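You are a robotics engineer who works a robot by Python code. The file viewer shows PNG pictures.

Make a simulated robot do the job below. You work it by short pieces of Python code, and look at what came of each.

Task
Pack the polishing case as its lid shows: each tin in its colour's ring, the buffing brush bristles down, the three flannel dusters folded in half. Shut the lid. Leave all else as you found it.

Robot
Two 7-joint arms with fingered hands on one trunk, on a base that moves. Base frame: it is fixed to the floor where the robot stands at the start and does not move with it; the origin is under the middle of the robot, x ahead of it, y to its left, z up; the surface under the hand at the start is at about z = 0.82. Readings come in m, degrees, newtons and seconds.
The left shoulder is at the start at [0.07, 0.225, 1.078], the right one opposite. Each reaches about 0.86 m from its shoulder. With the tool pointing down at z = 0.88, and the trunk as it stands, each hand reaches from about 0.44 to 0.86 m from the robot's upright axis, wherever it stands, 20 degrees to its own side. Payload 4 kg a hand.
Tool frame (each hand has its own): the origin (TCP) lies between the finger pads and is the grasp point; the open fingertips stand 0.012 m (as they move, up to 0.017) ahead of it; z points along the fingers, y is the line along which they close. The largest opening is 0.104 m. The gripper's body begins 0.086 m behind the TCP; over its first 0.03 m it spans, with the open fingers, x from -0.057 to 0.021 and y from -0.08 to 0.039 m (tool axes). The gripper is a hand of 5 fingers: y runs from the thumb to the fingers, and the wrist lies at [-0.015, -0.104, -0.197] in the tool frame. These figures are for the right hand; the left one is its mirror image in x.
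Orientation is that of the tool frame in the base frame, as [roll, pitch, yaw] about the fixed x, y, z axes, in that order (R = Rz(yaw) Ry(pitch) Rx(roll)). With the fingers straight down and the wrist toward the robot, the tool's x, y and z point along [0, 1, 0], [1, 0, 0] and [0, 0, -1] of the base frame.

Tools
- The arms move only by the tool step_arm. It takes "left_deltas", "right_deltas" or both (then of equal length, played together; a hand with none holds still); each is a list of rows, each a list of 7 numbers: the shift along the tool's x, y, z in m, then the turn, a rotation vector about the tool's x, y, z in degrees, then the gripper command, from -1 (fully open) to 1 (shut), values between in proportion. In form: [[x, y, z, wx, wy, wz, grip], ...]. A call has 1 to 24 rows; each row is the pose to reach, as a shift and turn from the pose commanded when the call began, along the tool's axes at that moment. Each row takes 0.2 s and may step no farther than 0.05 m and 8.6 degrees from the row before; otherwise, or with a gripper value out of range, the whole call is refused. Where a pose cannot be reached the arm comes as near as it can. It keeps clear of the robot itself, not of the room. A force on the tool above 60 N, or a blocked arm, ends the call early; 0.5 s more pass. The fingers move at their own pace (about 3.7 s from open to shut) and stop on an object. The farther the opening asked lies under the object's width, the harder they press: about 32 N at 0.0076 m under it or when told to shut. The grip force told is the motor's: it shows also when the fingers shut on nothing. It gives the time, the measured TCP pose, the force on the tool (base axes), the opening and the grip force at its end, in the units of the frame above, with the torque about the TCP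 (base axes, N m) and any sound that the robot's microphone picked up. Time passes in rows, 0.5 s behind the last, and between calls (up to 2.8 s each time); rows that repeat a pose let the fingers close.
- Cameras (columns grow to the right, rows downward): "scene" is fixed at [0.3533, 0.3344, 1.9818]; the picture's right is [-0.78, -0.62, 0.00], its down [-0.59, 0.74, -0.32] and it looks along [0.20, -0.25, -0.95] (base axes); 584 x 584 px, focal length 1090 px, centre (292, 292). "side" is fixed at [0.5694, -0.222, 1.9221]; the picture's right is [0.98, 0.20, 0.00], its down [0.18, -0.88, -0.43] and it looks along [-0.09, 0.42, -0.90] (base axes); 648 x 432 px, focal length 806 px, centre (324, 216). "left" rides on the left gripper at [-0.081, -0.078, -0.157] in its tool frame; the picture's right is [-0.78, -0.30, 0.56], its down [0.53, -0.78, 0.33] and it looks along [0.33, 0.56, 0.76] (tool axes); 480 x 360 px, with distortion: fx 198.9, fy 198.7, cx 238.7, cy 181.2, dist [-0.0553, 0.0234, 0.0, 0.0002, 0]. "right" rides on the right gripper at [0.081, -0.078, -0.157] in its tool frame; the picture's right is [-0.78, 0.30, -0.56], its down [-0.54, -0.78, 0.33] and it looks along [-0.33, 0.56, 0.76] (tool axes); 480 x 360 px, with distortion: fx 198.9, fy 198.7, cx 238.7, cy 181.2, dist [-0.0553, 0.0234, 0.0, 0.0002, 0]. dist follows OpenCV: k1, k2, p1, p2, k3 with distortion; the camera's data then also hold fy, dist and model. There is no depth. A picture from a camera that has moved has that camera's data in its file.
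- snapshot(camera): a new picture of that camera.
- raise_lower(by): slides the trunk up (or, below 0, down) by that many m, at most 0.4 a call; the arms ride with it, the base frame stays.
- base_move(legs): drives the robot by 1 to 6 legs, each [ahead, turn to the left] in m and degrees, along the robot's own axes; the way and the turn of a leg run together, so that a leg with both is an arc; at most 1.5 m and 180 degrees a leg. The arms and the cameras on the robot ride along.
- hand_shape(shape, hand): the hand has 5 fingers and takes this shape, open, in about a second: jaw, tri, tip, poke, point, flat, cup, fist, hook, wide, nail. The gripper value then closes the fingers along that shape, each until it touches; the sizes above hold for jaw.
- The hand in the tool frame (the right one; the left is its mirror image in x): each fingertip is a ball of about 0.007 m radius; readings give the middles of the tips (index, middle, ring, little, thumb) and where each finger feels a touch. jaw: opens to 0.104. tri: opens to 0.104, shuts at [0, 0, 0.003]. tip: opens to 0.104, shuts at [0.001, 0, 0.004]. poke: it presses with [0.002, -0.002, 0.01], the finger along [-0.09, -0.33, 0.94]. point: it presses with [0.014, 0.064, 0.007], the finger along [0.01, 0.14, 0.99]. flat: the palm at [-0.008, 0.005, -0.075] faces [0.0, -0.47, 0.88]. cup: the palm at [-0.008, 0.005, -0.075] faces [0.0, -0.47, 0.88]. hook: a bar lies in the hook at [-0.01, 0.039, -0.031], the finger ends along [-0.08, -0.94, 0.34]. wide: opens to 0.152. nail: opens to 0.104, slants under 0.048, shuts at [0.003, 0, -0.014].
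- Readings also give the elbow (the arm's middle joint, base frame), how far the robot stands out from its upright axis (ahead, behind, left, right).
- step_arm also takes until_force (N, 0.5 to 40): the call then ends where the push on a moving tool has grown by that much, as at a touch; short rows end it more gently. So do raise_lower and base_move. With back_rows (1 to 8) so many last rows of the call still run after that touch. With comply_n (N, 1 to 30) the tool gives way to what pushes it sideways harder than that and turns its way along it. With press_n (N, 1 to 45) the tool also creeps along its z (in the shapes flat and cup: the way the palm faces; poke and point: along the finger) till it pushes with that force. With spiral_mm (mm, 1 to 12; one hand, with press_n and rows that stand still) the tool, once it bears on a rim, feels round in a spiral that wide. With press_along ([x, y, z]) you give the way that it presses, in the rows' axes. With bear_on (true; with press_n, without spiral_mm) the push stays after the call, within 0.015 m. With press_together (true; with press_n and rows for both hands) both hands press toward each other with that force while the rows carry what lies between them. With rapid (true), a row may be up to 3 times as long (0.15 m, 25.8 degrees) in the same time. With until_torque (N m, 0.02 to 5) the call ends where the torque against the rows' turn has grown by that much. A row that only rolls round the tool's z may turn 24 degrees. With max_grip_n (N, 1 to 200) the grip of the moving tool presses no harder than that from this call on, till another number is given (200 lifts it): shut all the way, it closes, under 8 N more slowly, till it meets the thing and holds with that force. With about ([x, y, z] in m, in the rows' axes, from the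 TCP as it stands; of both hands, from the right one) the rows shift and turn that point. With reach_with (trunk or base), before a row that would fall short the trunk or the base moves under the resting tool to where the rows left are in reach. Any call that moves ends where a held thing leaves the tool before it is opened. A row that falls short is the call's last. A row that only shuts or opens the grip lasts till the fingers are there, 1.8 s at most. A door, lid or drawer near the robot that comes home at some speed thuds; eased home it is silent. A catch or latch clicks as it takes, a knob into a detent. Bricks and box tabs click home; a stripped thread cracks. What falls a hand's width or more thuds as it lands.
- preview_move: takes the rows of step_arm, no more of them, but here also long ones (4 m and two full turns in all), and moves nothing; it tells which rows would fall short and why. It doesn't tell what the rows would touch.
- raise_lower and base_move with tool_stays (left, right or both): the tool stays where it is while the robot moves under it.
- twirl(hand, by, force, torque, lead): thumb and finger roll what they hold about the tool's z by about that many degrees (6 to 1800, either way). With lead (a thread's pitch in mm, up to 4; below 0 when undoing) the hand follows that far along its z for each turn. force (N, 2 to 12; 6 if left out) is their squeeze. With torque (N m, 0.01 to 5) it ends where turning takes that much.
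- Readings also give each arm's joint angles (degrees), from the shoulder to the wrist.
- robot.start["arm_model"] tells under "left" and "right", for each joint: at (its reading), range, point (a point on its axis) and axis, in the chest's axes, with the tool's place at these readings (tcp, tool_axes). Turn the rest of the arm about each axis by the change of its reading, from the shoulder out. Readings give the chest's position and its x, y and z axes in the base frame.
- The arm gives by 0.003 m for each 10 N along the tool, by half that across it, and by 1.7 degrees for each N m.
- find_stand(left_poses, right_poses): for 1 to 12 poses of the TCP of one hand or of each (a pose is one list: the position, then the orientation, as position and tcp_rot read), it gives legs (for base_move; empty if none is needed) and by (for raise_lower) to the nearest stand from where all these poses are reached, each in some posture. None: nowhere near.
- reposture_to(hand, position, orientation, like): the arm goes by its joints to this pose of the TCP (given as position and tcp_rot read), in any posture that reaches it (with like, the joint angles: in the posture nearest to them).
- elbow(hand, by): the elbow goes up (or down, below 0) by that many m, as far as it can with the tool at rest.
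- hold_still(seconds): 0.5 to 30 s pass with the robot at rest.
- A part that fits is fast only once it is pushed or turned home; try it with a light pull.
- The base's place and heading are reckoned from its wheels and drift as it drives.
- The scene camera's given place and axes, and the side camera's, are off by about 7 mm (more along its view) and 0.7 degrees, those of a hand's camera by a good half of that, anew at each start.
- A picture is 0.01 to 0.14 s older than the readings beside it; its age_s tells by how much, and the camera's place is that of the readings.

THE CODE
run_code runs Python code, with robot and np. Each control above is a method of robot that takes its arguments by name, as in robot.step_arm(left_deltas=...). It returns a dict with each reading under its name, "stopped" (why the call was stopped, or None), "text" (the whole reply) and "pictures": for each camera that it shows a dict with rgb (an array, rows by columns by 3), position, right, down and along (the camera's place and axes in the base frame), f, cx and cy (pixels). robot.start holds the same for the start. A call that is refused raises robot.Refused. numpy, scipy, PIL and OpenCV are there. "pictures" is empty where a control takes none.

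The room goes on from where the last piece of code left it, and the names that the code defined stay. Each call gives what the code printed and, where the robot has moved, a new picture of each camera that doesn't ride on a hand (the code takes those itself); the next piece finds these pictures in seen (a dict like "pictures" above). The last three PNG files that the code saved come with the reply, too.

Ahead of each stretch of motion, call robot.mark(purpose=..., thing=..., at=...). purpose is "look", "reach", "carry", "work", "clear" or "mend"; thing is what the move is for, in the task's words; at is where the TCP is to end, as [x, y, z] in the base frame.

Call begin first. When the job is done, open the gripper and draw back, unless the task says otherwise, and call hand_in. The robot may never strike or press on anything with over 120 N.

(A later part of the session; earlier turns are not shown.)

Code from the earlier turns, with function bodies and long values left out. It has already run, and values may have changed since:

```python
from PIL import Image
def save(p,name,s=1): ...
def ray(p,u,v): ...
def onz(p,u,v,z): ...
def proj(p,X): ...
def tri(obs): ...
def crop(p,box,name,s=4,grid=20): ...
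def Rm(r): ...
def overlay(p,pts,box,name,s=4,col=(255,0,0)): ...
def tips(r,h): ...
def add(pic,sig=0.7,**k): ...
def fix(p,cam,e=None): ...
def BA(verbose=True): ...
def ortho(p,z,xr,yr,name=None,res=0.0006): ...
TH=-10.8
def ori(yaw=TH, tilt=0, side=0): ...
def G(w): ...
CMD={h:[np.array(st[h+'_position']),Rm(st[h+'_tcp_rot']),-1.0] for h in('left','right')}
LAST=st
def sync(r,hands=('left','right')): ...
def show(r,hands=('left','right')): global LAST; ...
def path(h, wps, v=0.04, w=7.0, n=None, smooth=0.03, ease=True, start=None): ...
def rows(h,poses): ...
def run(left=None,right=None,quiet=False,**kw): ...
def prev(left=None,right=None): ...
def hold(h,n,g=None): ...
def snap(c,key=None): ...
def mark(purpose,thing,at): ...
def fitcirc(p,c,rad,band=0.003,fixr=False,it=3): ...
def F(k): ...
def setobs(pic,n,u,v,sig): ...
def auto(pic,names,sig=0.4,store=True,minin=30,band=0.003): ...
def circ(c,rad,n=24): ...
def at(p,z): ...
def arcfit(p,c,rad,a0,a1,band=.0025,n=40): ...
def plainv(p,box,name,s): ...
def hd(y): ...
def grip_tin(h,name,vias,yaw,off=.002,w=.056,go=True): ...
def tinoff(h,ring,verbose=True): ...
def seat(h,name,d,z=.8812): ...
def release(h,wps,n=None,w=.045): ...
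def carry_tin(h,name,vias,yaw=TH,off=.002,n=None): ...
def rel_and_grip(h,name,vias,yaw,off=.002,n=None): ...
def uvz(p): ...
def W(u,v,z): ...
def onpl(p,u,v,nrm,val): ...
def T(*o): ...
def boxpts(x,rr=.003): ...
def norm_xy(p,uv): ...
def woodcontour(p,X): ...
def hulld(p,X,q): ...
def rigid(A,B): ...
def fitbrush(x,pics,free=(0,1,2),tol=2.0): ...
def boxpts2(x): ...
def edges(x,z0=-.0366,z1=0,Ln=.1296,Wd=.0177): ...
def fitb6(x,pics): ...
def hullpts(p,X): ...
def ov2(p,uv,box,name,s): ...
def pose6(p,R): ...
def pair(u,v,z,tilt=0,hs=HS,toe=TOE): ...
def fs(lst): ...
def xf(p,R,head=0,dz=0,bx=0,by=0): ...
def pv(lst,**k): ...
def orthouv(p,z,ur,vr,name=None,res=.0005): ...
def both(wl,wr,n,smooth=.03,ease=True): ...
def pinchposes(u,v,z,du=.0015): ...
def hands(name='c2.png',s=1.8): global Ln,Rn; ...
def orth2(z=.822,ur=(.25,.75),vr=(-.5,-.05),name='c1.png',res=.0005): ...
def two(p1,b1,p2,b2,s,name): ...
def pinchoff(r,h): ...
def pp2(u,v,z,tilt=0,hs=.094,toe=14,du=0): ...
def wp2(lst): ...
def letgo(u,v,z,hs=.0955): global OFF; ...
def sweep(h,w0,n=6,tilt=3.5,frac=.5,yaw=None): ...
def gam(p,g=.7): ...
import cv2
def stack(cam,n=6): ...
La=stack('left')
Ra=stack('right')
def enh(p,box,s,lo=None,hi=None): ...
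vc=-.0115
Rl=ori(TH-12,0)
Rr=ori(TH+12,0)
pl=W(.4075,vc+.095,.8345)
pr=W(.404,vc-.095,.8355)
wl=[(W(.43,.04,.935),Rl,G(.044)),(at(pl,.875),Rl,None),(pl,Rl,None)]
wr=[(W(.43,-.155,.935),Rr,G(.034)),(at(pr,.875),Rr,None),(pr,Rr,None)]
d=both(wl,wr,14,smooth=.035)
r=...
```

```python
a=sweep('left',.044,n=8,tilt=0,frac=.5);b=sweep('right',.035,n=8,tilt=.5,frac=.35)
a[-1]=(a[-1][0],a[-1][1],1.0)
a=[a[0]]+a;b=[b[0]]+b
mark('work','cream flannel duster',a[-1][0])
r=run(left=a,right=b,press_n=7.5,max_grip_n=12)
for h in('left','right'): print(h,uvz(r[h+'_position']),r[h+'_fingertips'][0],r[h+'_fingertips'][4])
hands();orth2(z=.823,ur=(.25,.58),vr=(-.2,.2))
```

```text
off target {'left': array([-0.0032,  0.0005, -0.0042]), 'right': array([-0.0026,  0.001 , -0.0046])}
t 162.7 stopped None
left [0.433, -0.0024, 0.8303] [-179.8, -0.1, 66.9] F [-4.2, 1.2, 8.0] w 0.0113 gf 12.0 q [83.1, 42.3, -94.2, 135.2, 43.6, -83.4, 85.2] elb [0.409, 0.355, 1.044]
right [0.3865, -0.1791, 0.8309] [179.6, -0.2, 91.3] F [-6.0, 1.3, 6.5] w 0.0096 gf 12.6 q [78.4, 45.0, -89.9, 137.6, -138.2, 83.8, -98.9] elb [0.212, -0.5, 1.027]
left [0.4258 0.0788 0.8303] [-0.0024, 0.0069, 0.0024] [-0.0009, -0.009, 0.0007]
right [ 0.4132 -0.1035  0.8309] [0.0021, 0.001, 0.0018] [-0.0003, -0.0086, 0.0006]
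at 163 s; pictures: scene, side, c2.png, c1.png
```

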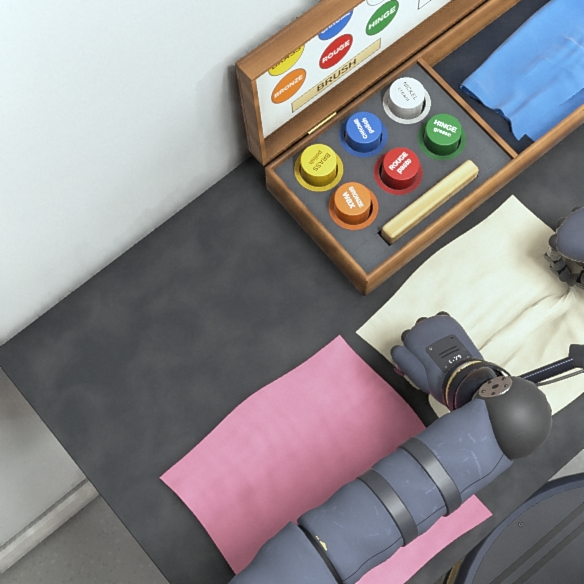

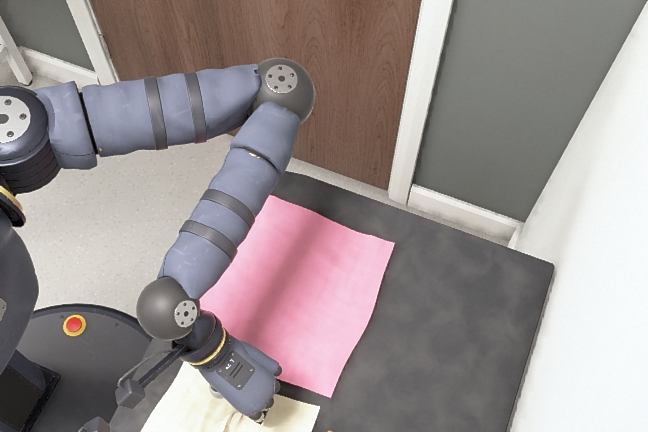

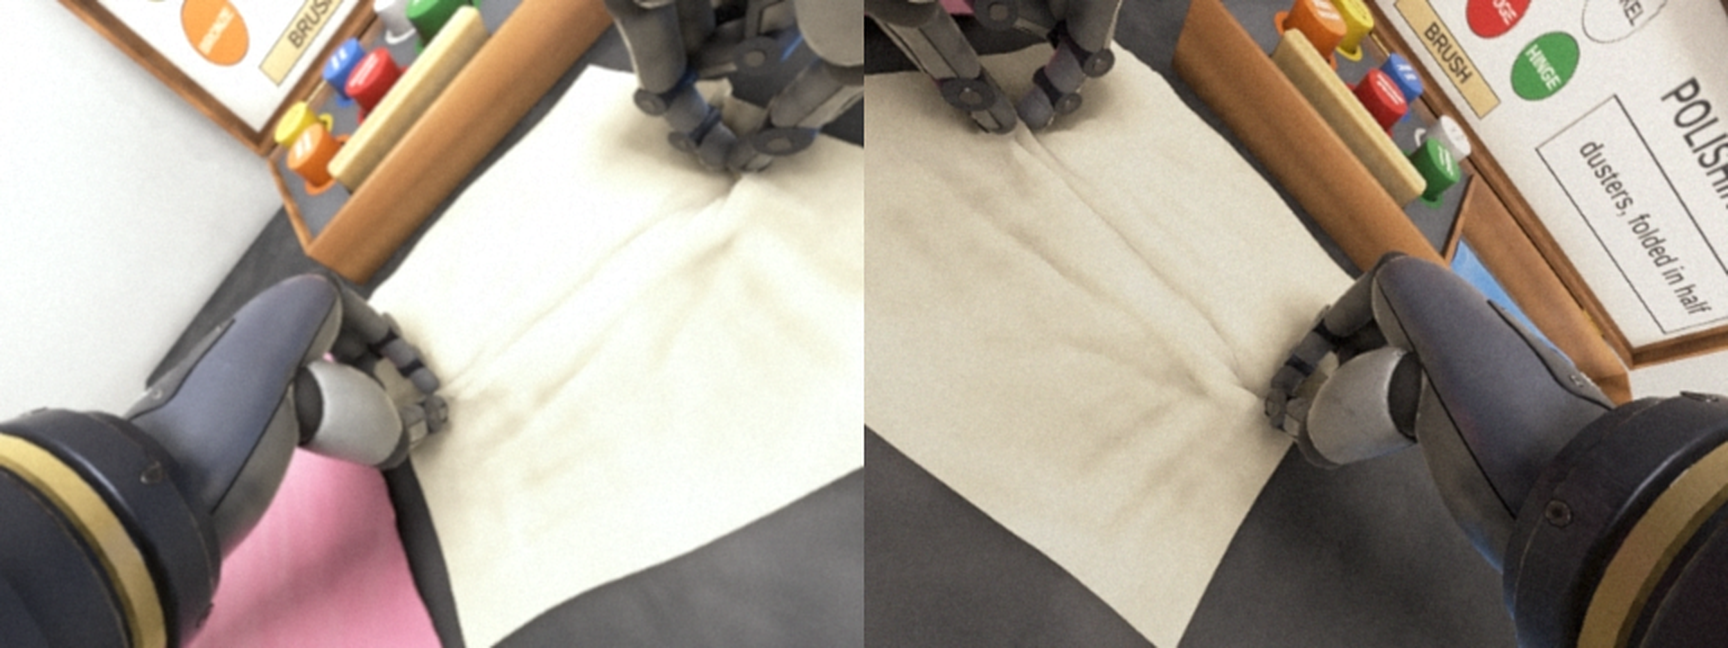

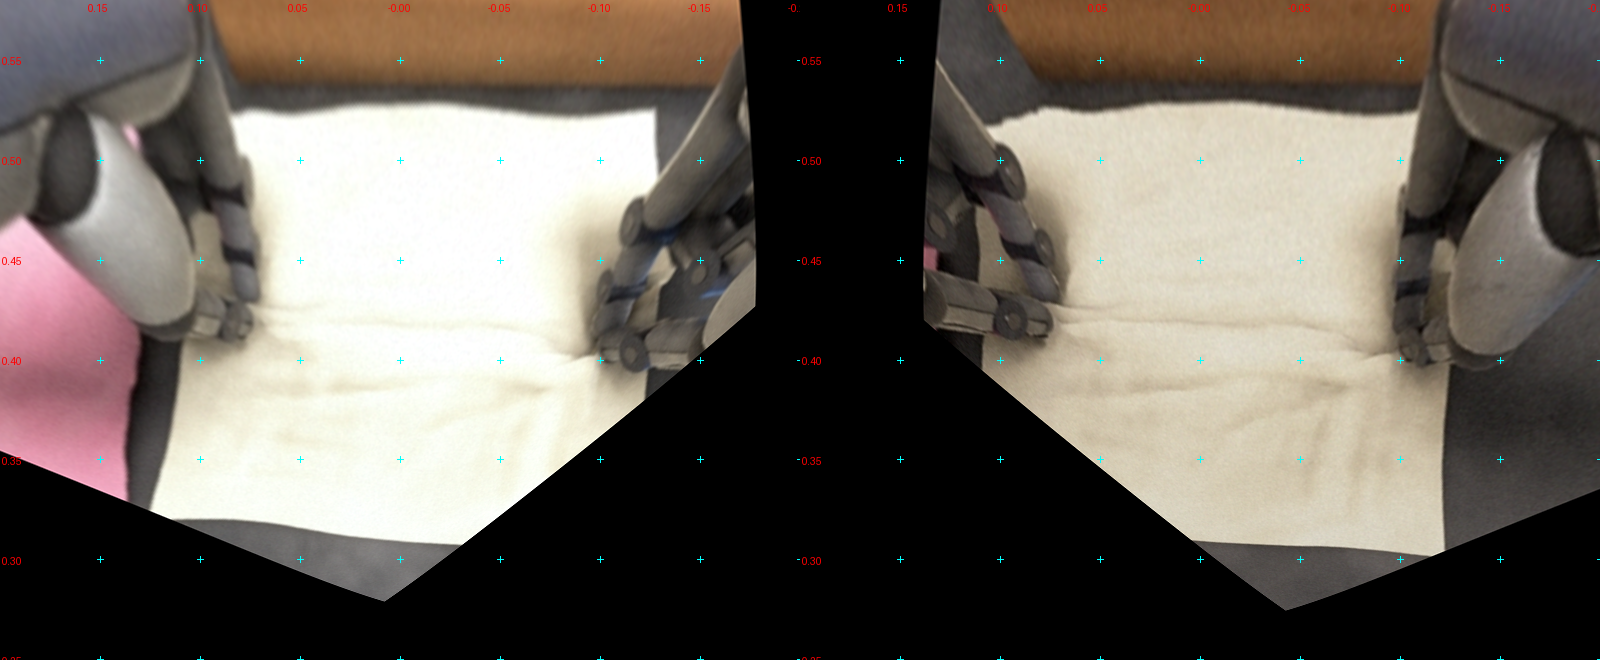

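```python
OFF={h:pinchoff(r,h) for h in('left','right')}
print(OFF,[CMD[h][2] for h in CMD])
mark('work','cream flannel duster',W(.42,.08,.862))
wl,wr=wp2([(.417,-.0125,.86,0,.0925,13,.005)])
r=run(**both(wl,wr,4))
for h in('left','right'): print(h,uvz(r[h+'_position']),r[h+'_fingertips'][0],r[h+'_fingertips'][4])
hands()
```

```text
{'left': array([-0.0016, -0.001 ,  0.0015]), 'right': array([ 0.0009, -0.0038,  0.0012])} [1.0, 0.98]
off target {'left': array([ 0.0033, -0.0029, -0.0288]), 'right': array([-0.0001,  0.0017, -0.0284])}
t 164.0 stopped stopped in row 1 (right hand): the held thing left the tool; the commanded pose is now the measured one
left [0.4344, -0.0023, 0.8328] [-179.7, -0.2, 67.0] F [-0.1, 0.0, 3.0] w 0.006 gf 11.8 q [83.4, 42.4, -93.8, 135.4, 44.1, -83.9, 85.2] elb [0.409, 0.355, 1.046]
right [0.3888, -0.1794, 0.8328] [179.6, -0.1, 91.2] F [-1.2, -0.5, -1.8] w 0.0 gf 11.7 q [78.8, 44.9, -89.6, 137.6, -137.8, 84.2, -98.9] elb [0.213, -0.499, 1.029]
left [0.4271 0.0791 0.8328] [-0.0024, 0.0057, 0.0035] [-0.002, -0.0085, 0.0016]
right [ 0.4155 -0.1034  0.8328] [0.0066, -0.0007, 0.0032] [0.0008, -0.0086, 0.0015]
at 164 s; pictures: scene, side, c2.png
```

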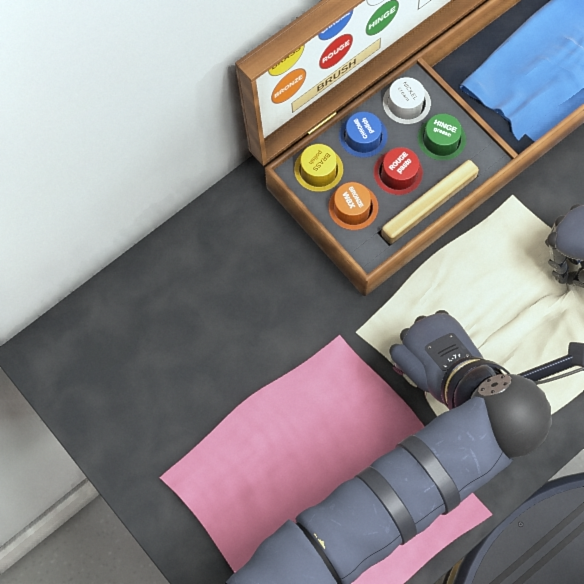

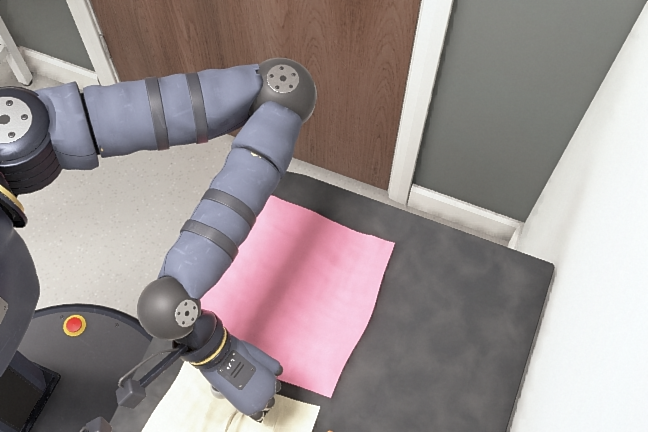

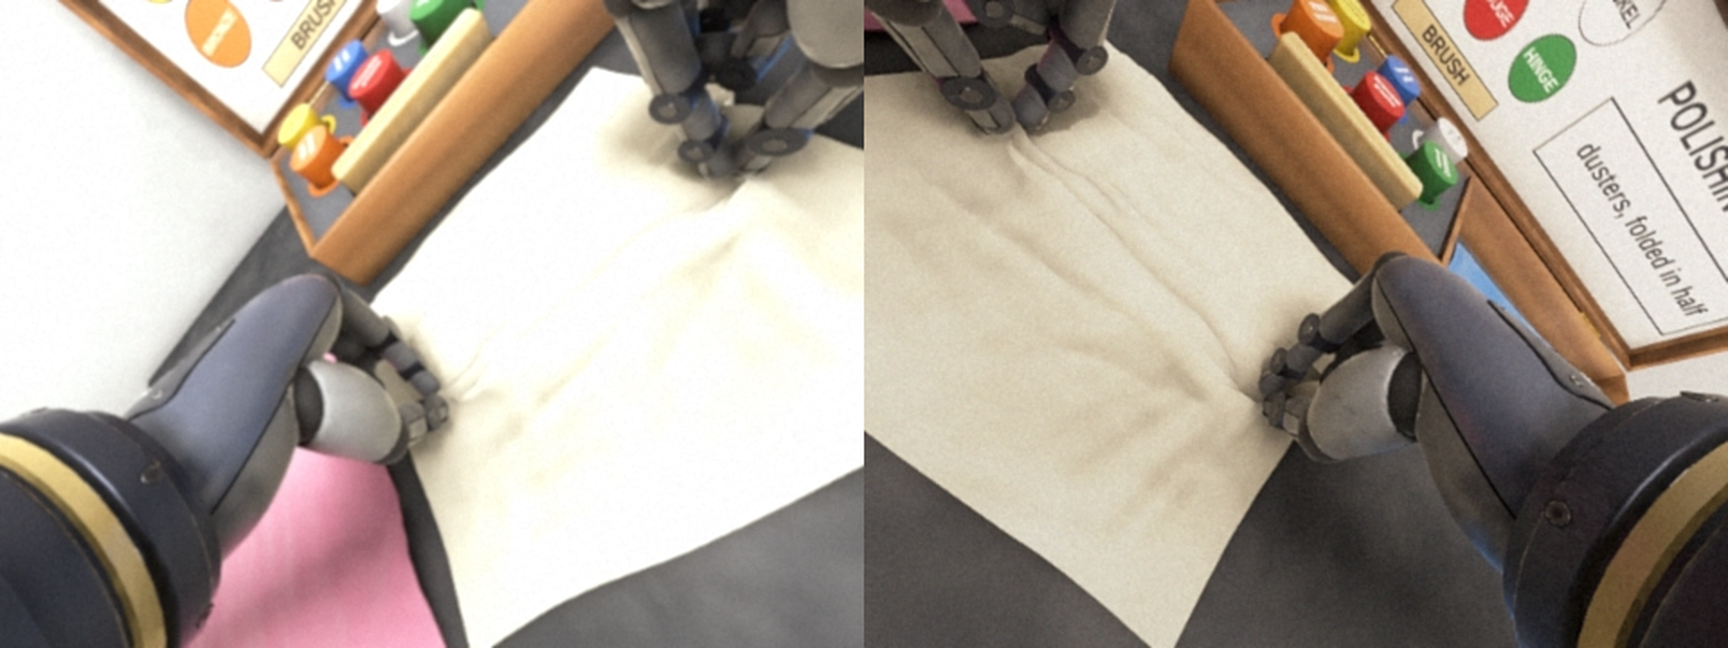

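```python
OFF={h:pinchoff(r,h) for h in('left','right')}
wl,wr=wp2([(.417,-.0115,.857,0,.092,13,.005)])
r=run(**both(wl,wr,4),max_grip_n=8)
for h in('left','right'): print(h,uvz(r[h+'_position']),r[h+'_fingertips'][0],r[h+'_fingertips'][4])
hands()
```

```text
t 165.9 stopped None
left [0.4325, 0.0013, 0.8589] [179.9, 0.0, 66.0] F [0.5, 0.0, 0.2] w 0.0055 gf 8.5 q [86.0, 43.7, -90.8, 137.1, 48.6, -84.7, 83.4] elb [0.406, 0.362, 1.0591]
right [0.3913, -0.1829, 0.8592] [179.9, 0.2, 92.2] F [-1.5, 0.2, -0.3] w 0.0 gf 3.1 q [82.2, 45.6, -86.7, 137.8, -131.7, 84.8, -101.6] elb [0.213, -0.502, 1.045]
left [0.4246 0.0823 0.8589] [-0.0024, 0.0057, 0.0035] [-0.002, -0.0085, 0.0016]
right [ 0.4186 -0.1063  0.8592] [0.0026, 0.0011, 0.0028] [-0.0023, -0.0083, 0.003]
at 166 s; pictures: scene, side, c2.png
```

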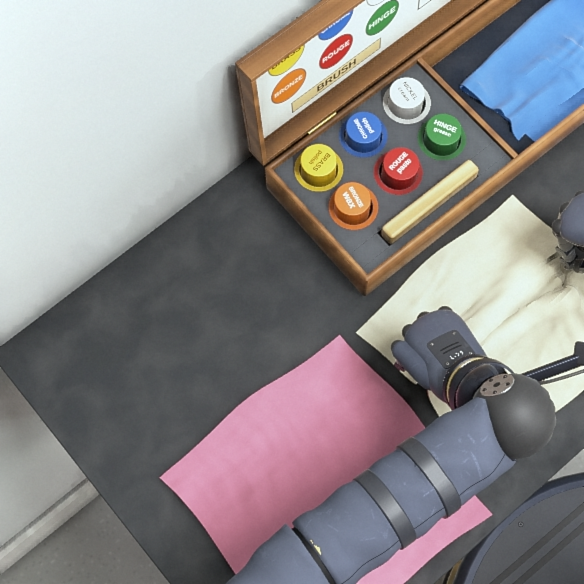

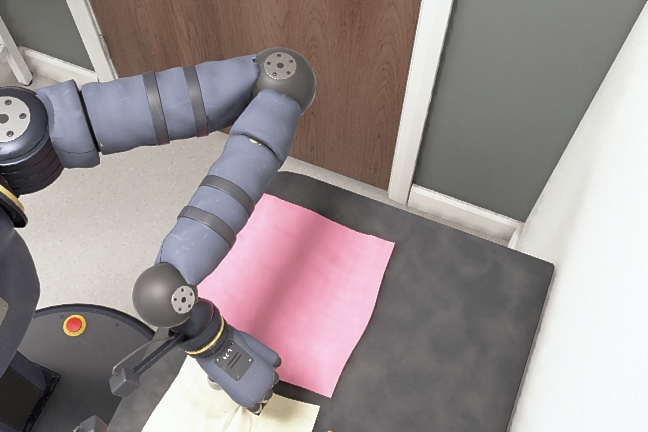

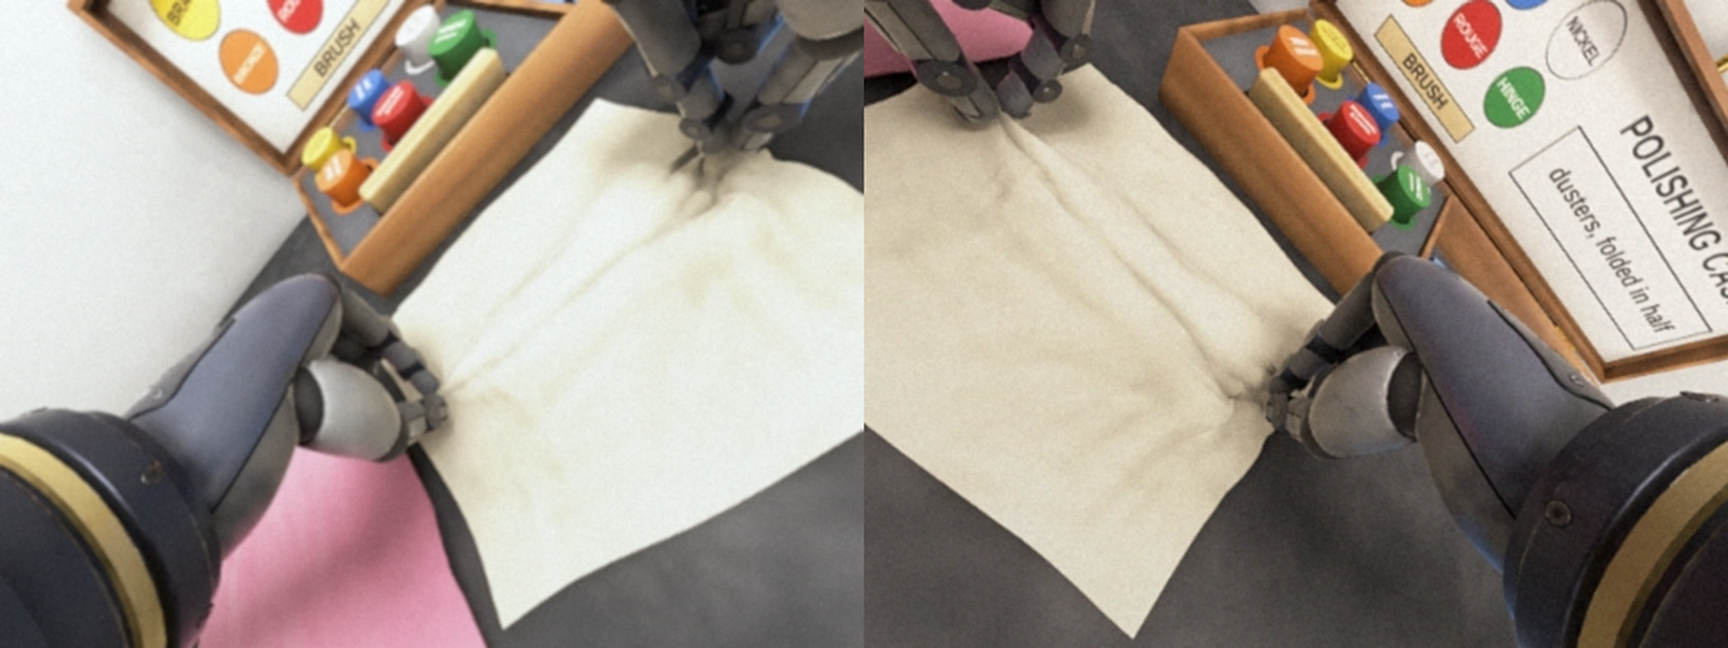

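```python
La=stack('left',4);Ra=stack('right',4);Sa=stack('scene',3)
def cr(p,box,s,g=1.0):
    a=p['rgb'][box[1]:box[3],box[0]:box[2]].astype(np.float32)
    a=cv2.resize(a,None,fx=s,fy=s,interpolation=cv2.INTER_CUBIC)
    return (np.clip(a/255,0,1)**g*255).astype(np.uint8)
Image.fromarray(np.hstack([cr(La,(340,30,460,140),6),cr(Ra,(160,170,280,280),6)])).save('c1.png')
Image.fromarray(np.hstack([cr(Ra,(30,20,150,130),6),cr(Sa,(464,200,584,310),6)])).save('c2.png')
print([l for l in r['text'].split('\n') if 'touch' in l or 'feel' in l])
```

```text
[]
at 169 s; pictures: c1.png, c2.png
```

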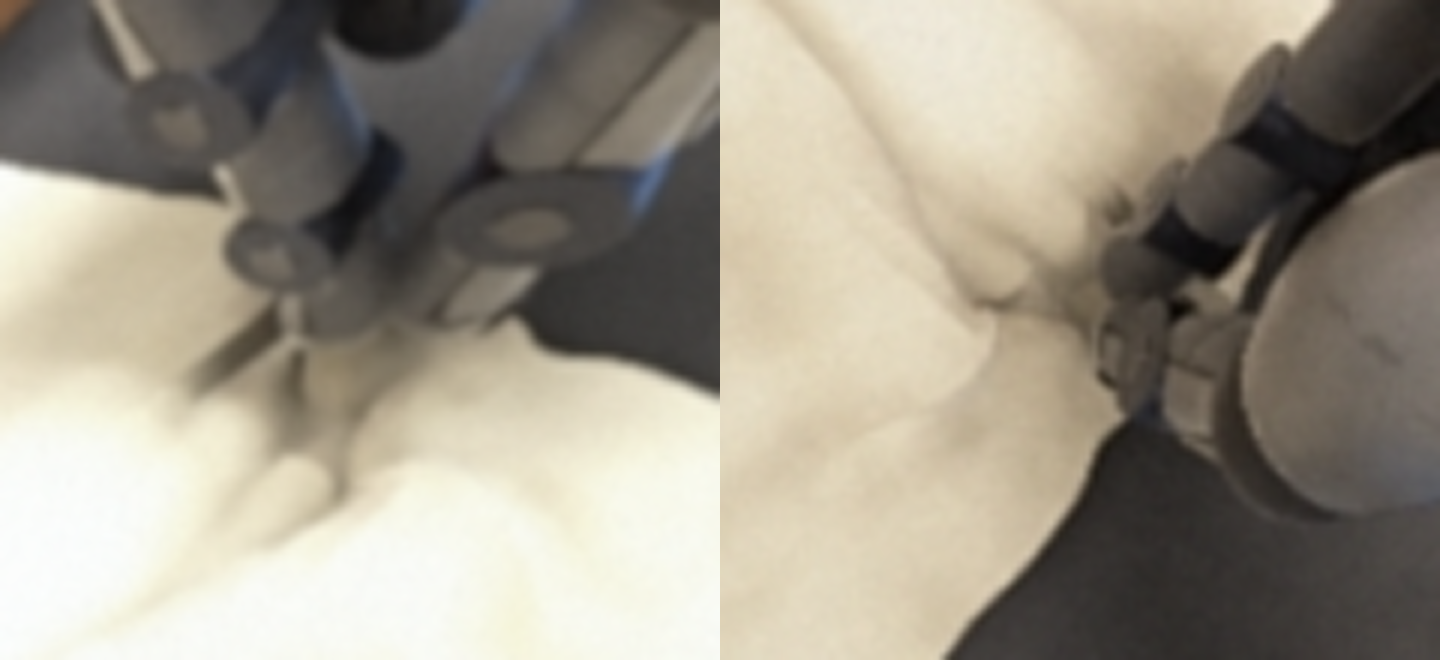

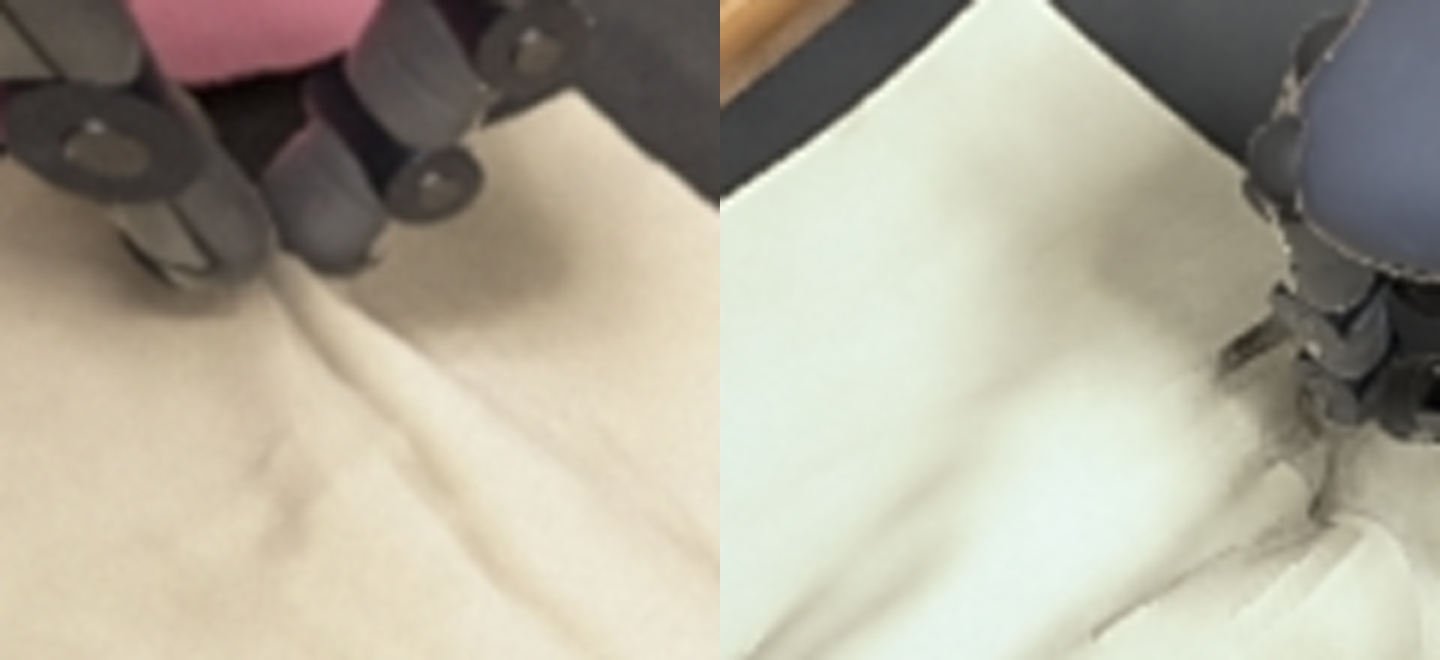

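```python
OFF={h:pinchoff(r,h) for h in('left','right')}
mark('work','cream flannel duster',W(.425,.06,.97))
wl,wr=wp2([(.417,-.012,.92,0,.093,13,.002),(.425,-.035,.968,0,.094,13,0)])
r=run(**both(wl,wr,8))
for h in('left','right'): print(h,uvz(r[h+'_position']),r[h+'_fingertips'][0],r[h+'_fingertips'][4])
hands()
```

```text
t 170.9 stopped None
left [0.4322, -0.0202, 0.9697] [179.9, -0.1, 66.1] F [1.6, -1.1, 1.4] w 0.0053 gf 8.1 q [99.6, 38.3, -79.6, 132.0, 69.8, -91.7, 80.6] elb [0.416, 0.335, 1.124]
right [0.3978, -0.2067, 0.9705] [179.9, 0.2, 92.2] F [-1.5, -0.6, -1.3] w 0.0 gf 2.7 q [94.8, 48.6, -74.2, 133.9, -109.3, 89.5, -110.5] elb [0.198, -0.513, 1.1]
left [0.4283 0.0611 0.9697] [-0.0024, 0.0057, 0.0035] [-0.002, -0.0085, 0.0016]
right [ 0.4295 -0.1285  0.9705] [0.0029, 0.0003, 0.0031] [-0.002, -0.0093, 0.0018]
at 171 s; pictures: scene, side, c2.png
```

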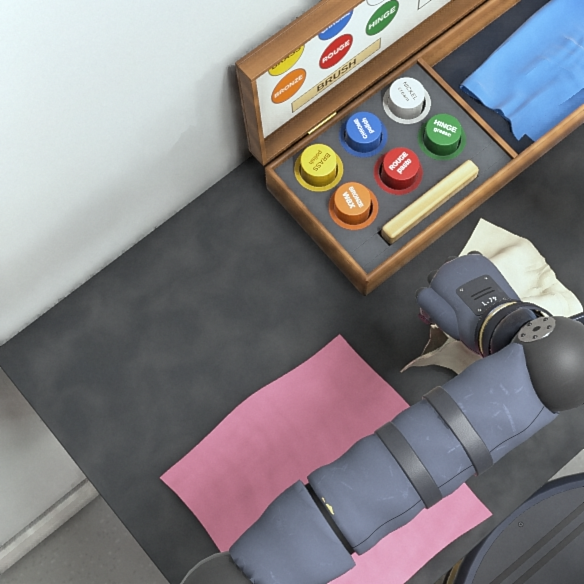

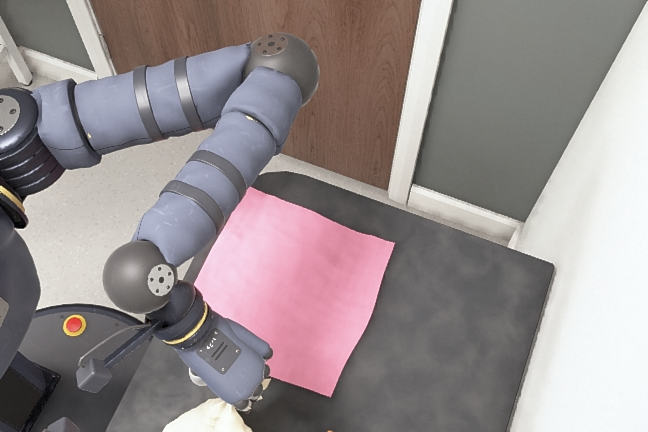

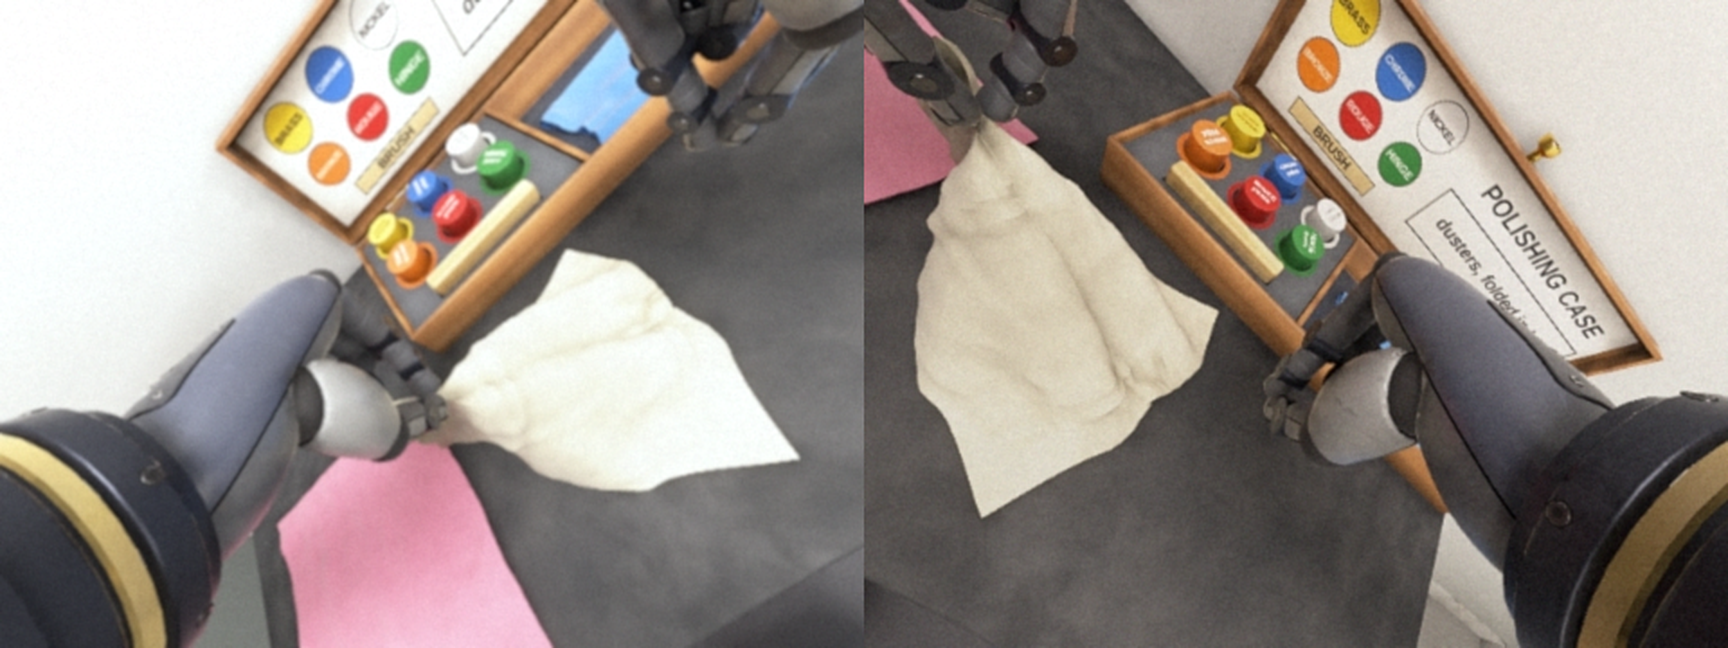

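```python
La=stack('left',4);Ra=stack('right',4);Ln,Rn=La,Ra
for p in(La,Ra): p['rgb']=(255*(p['rgb']/255)**1.8).astype(np.uint8)
orth2(z=.824,ur=(.25,.58),vr=(-.22,.18))
Sa=snap('scene');orthouv(Sa,.824,(.25,.58),(-.22,.18),name='c2.png')
```

```text
at 172 s; pictures: c1.png, c2.png
```

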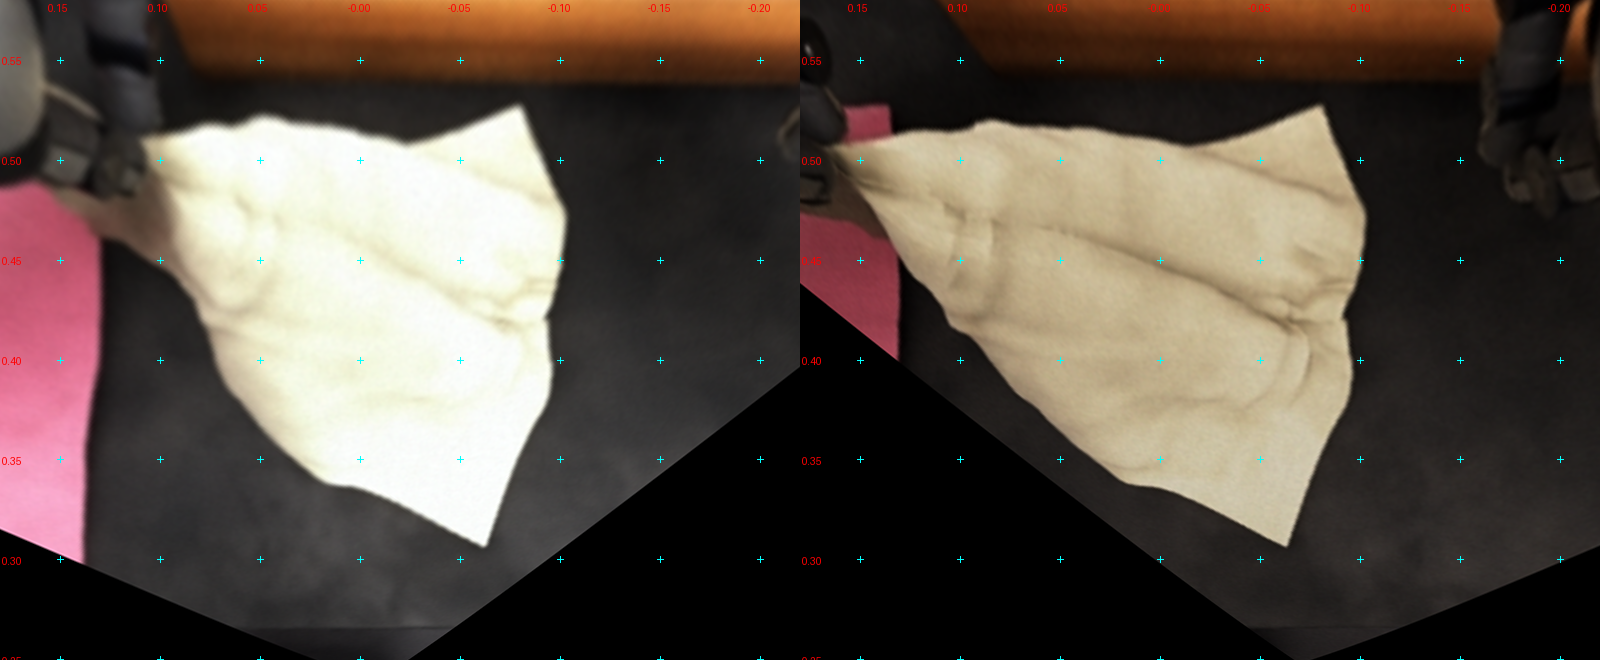

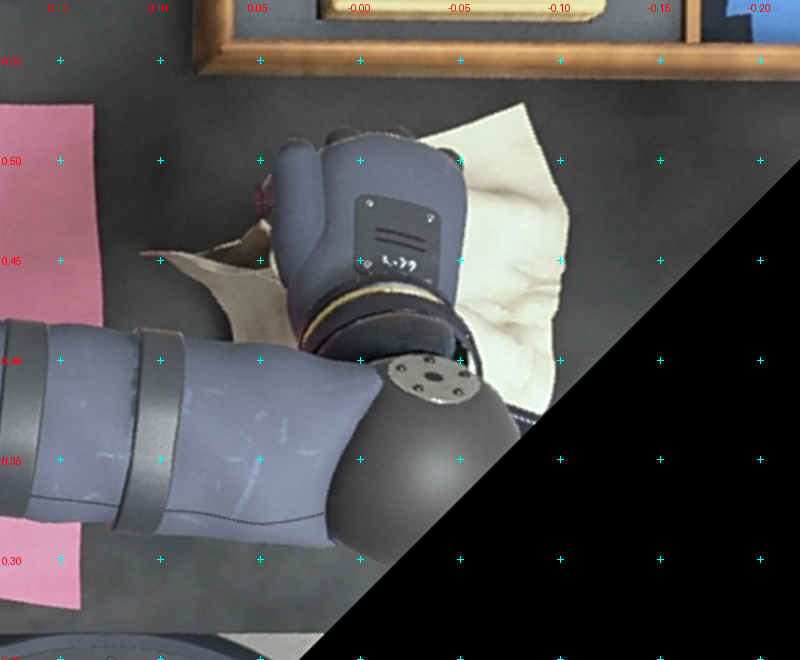

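```python
Rr=ori(TH+5,1.0);pr=W(.4235,-.069,.8365)
p=path('right',[(W(.427,-.125,.905),None,G(.03)),(at(pr,.858),Rr,None),(pr,Rr,None)],n=8,smooth=.025)
r=prev(right=p)
if 'every row is in reach' in r['text']:
    mark('mend','cream flannel duster',pr)
    r=run(right=p);show(r,['left'])
    print(r['right_fingertips'])
    hands();orth2(z=.824,ur=(.25,.58),vr=(-.22,.18))
```

```text
every row is in reach
right fingertips at the last pose, as now bent (base frame): [[0.404, -0.143, 0.833], [0.398, -0.156, 0.89], [0.394, -0.171, 0.897], [0.391, -0.183, 0.902], [0.394, -0.148, 0.834]]
t 173.9 stopped None
right [0.4044, -0.1474, 0.8357] [179.2, 0.1, 84.2] F [-1.7, 0.1, 2.1] w 0.0288 gf 0.1 q [79.5, 34.4, -90.2, 133.3, -138.3, 92.8, -89.0] elb [0.258, -0.459, 1.027]
t 173.9 stopped None
left [0.4321, -0.0201, 0.9693] [179.9, 0.0, 66.0] F [1.9, -1.2, 0.7] w 0.0053 gf 8.1 q [99.1, 38.4, -80.0, 132.3, 69.1, -91.4, 80.8] elb [0.416, 0.335, 1.125]
[[0.001, 0.0175, 0.003], [-0.009, -0.0039, -0.0499], [-0.0245, -0.0066, -0.0568], [-0.0357, -0.0081, -0.0641], [-0.0002, -0.0179, 0.0016]]
at 174 s; pictures: scene, side, c2.png, c1.png
```

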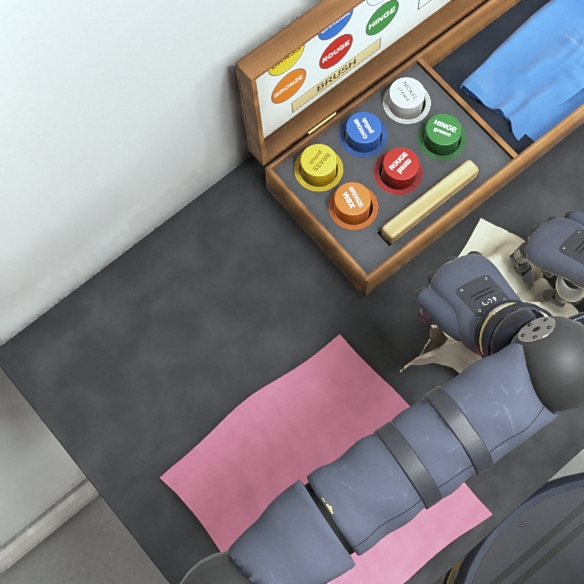

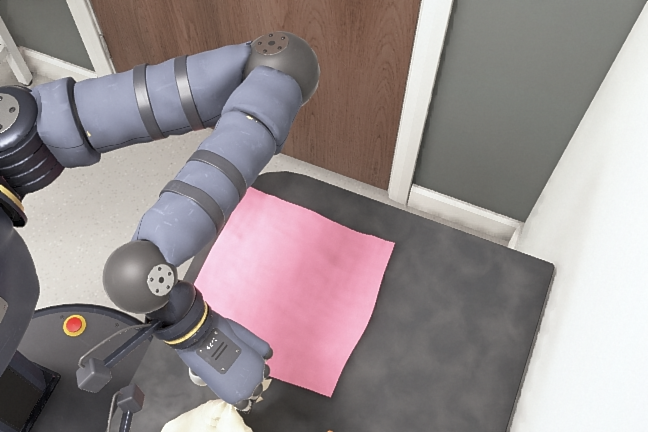

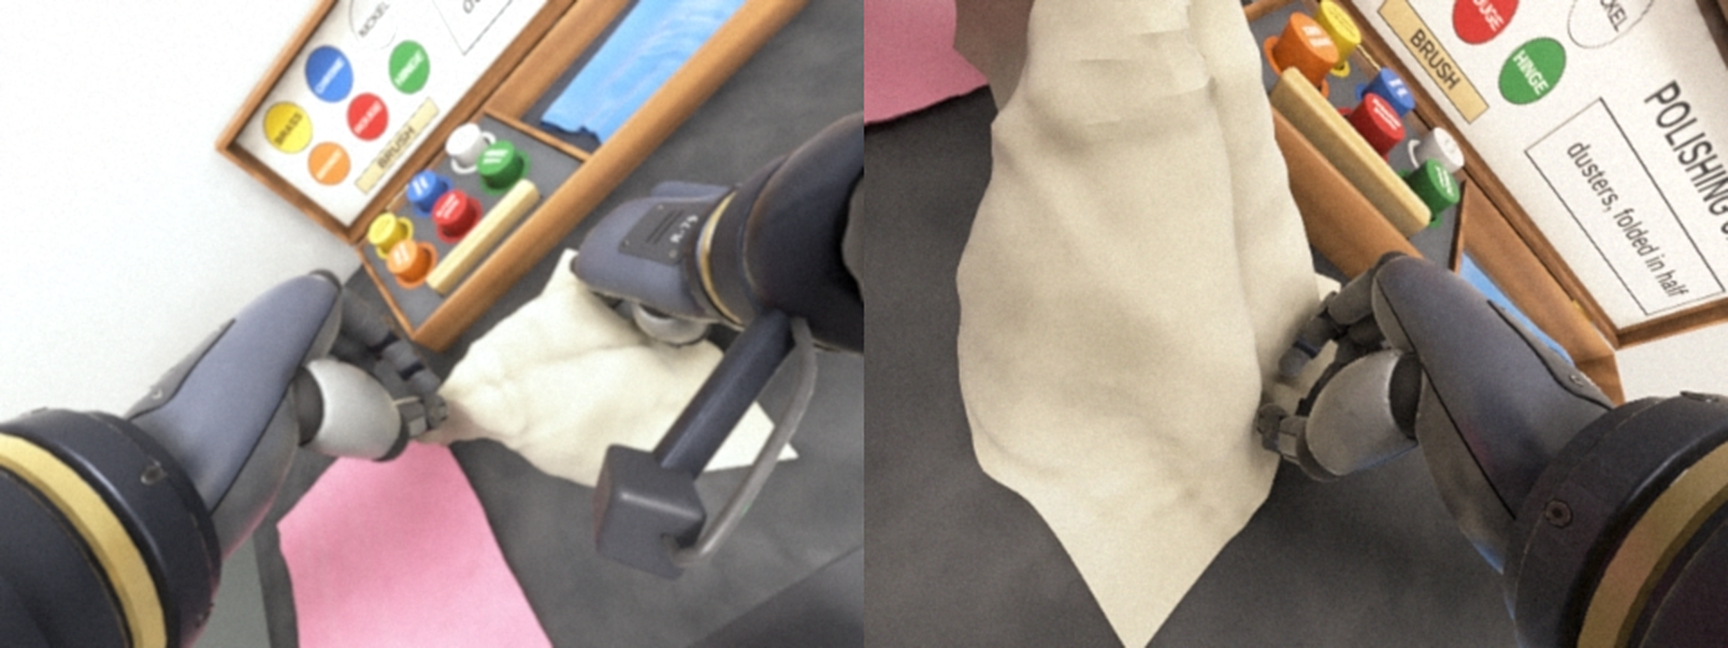

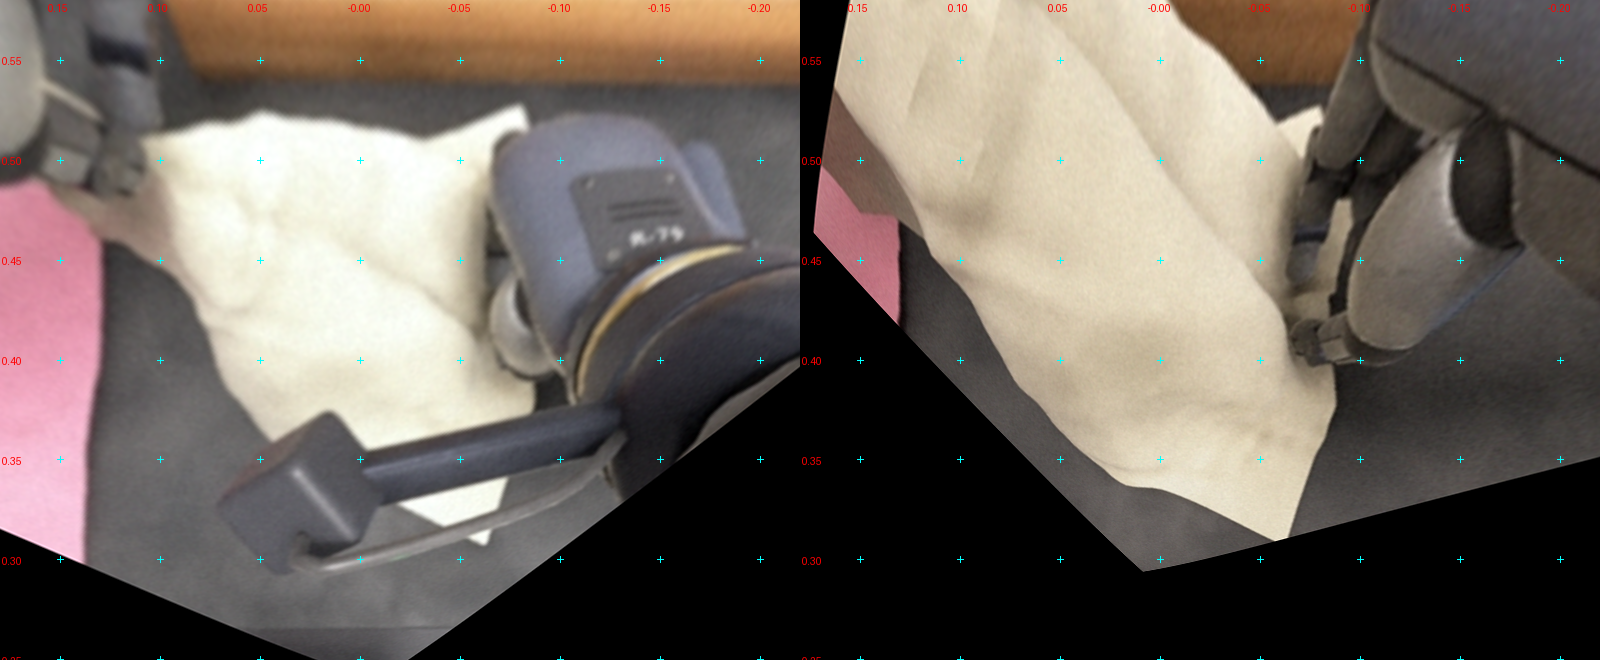

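```python
c,R,g=CMD['right'];w0=.03
pp=[(c,R,g)]*5
n=7
for i in range(1,n+1):
    pp.append((c,ori(TH+5+7*i/n,1.0),min(G(w0*(1-i/n)),.97)))
pp+= [pp[-1]]*2
r=run(right=pp,press_n=5,max_grip_n=8)
print(uvz(r['right_position']),r['right_fingertips'])
La=stack('left',2);Ra=stack('right',4);Sa=stack('scene',2)
Image.fromarray(np.hstack([cr(Ra,(160,170,280,280),6),cr(Sa,(464,200,584,310),6)])).save('c1.png')
```

```text
off target {'right': array([ 0.0009,  0.0003, -0.0042])}
t 177.7 stopped None
right [0.404, -0.1468, 0.8323] [179.1, -0.1, 91.1] F [-1.9, 0.2, 5.1] w 0.0077 gf 7.7 q [79.5, 37.3, -90.9, 133.7, -138.7, 86.2, -95.5] elb [0.247, -0.471, 1.029]
[ 0.4244 -0.0685  0.8323] [[0.0016, 0.0076, 0.0033], [-0.0076, -0.0027, -0.0593], [-0.0255, -0.0048, -0.0644], [-0.0368, -0.0062, -0.0697], [0.0012, -0.0089, 0.0023]]
at 178 s; pictures: scene, side, c1.png
```

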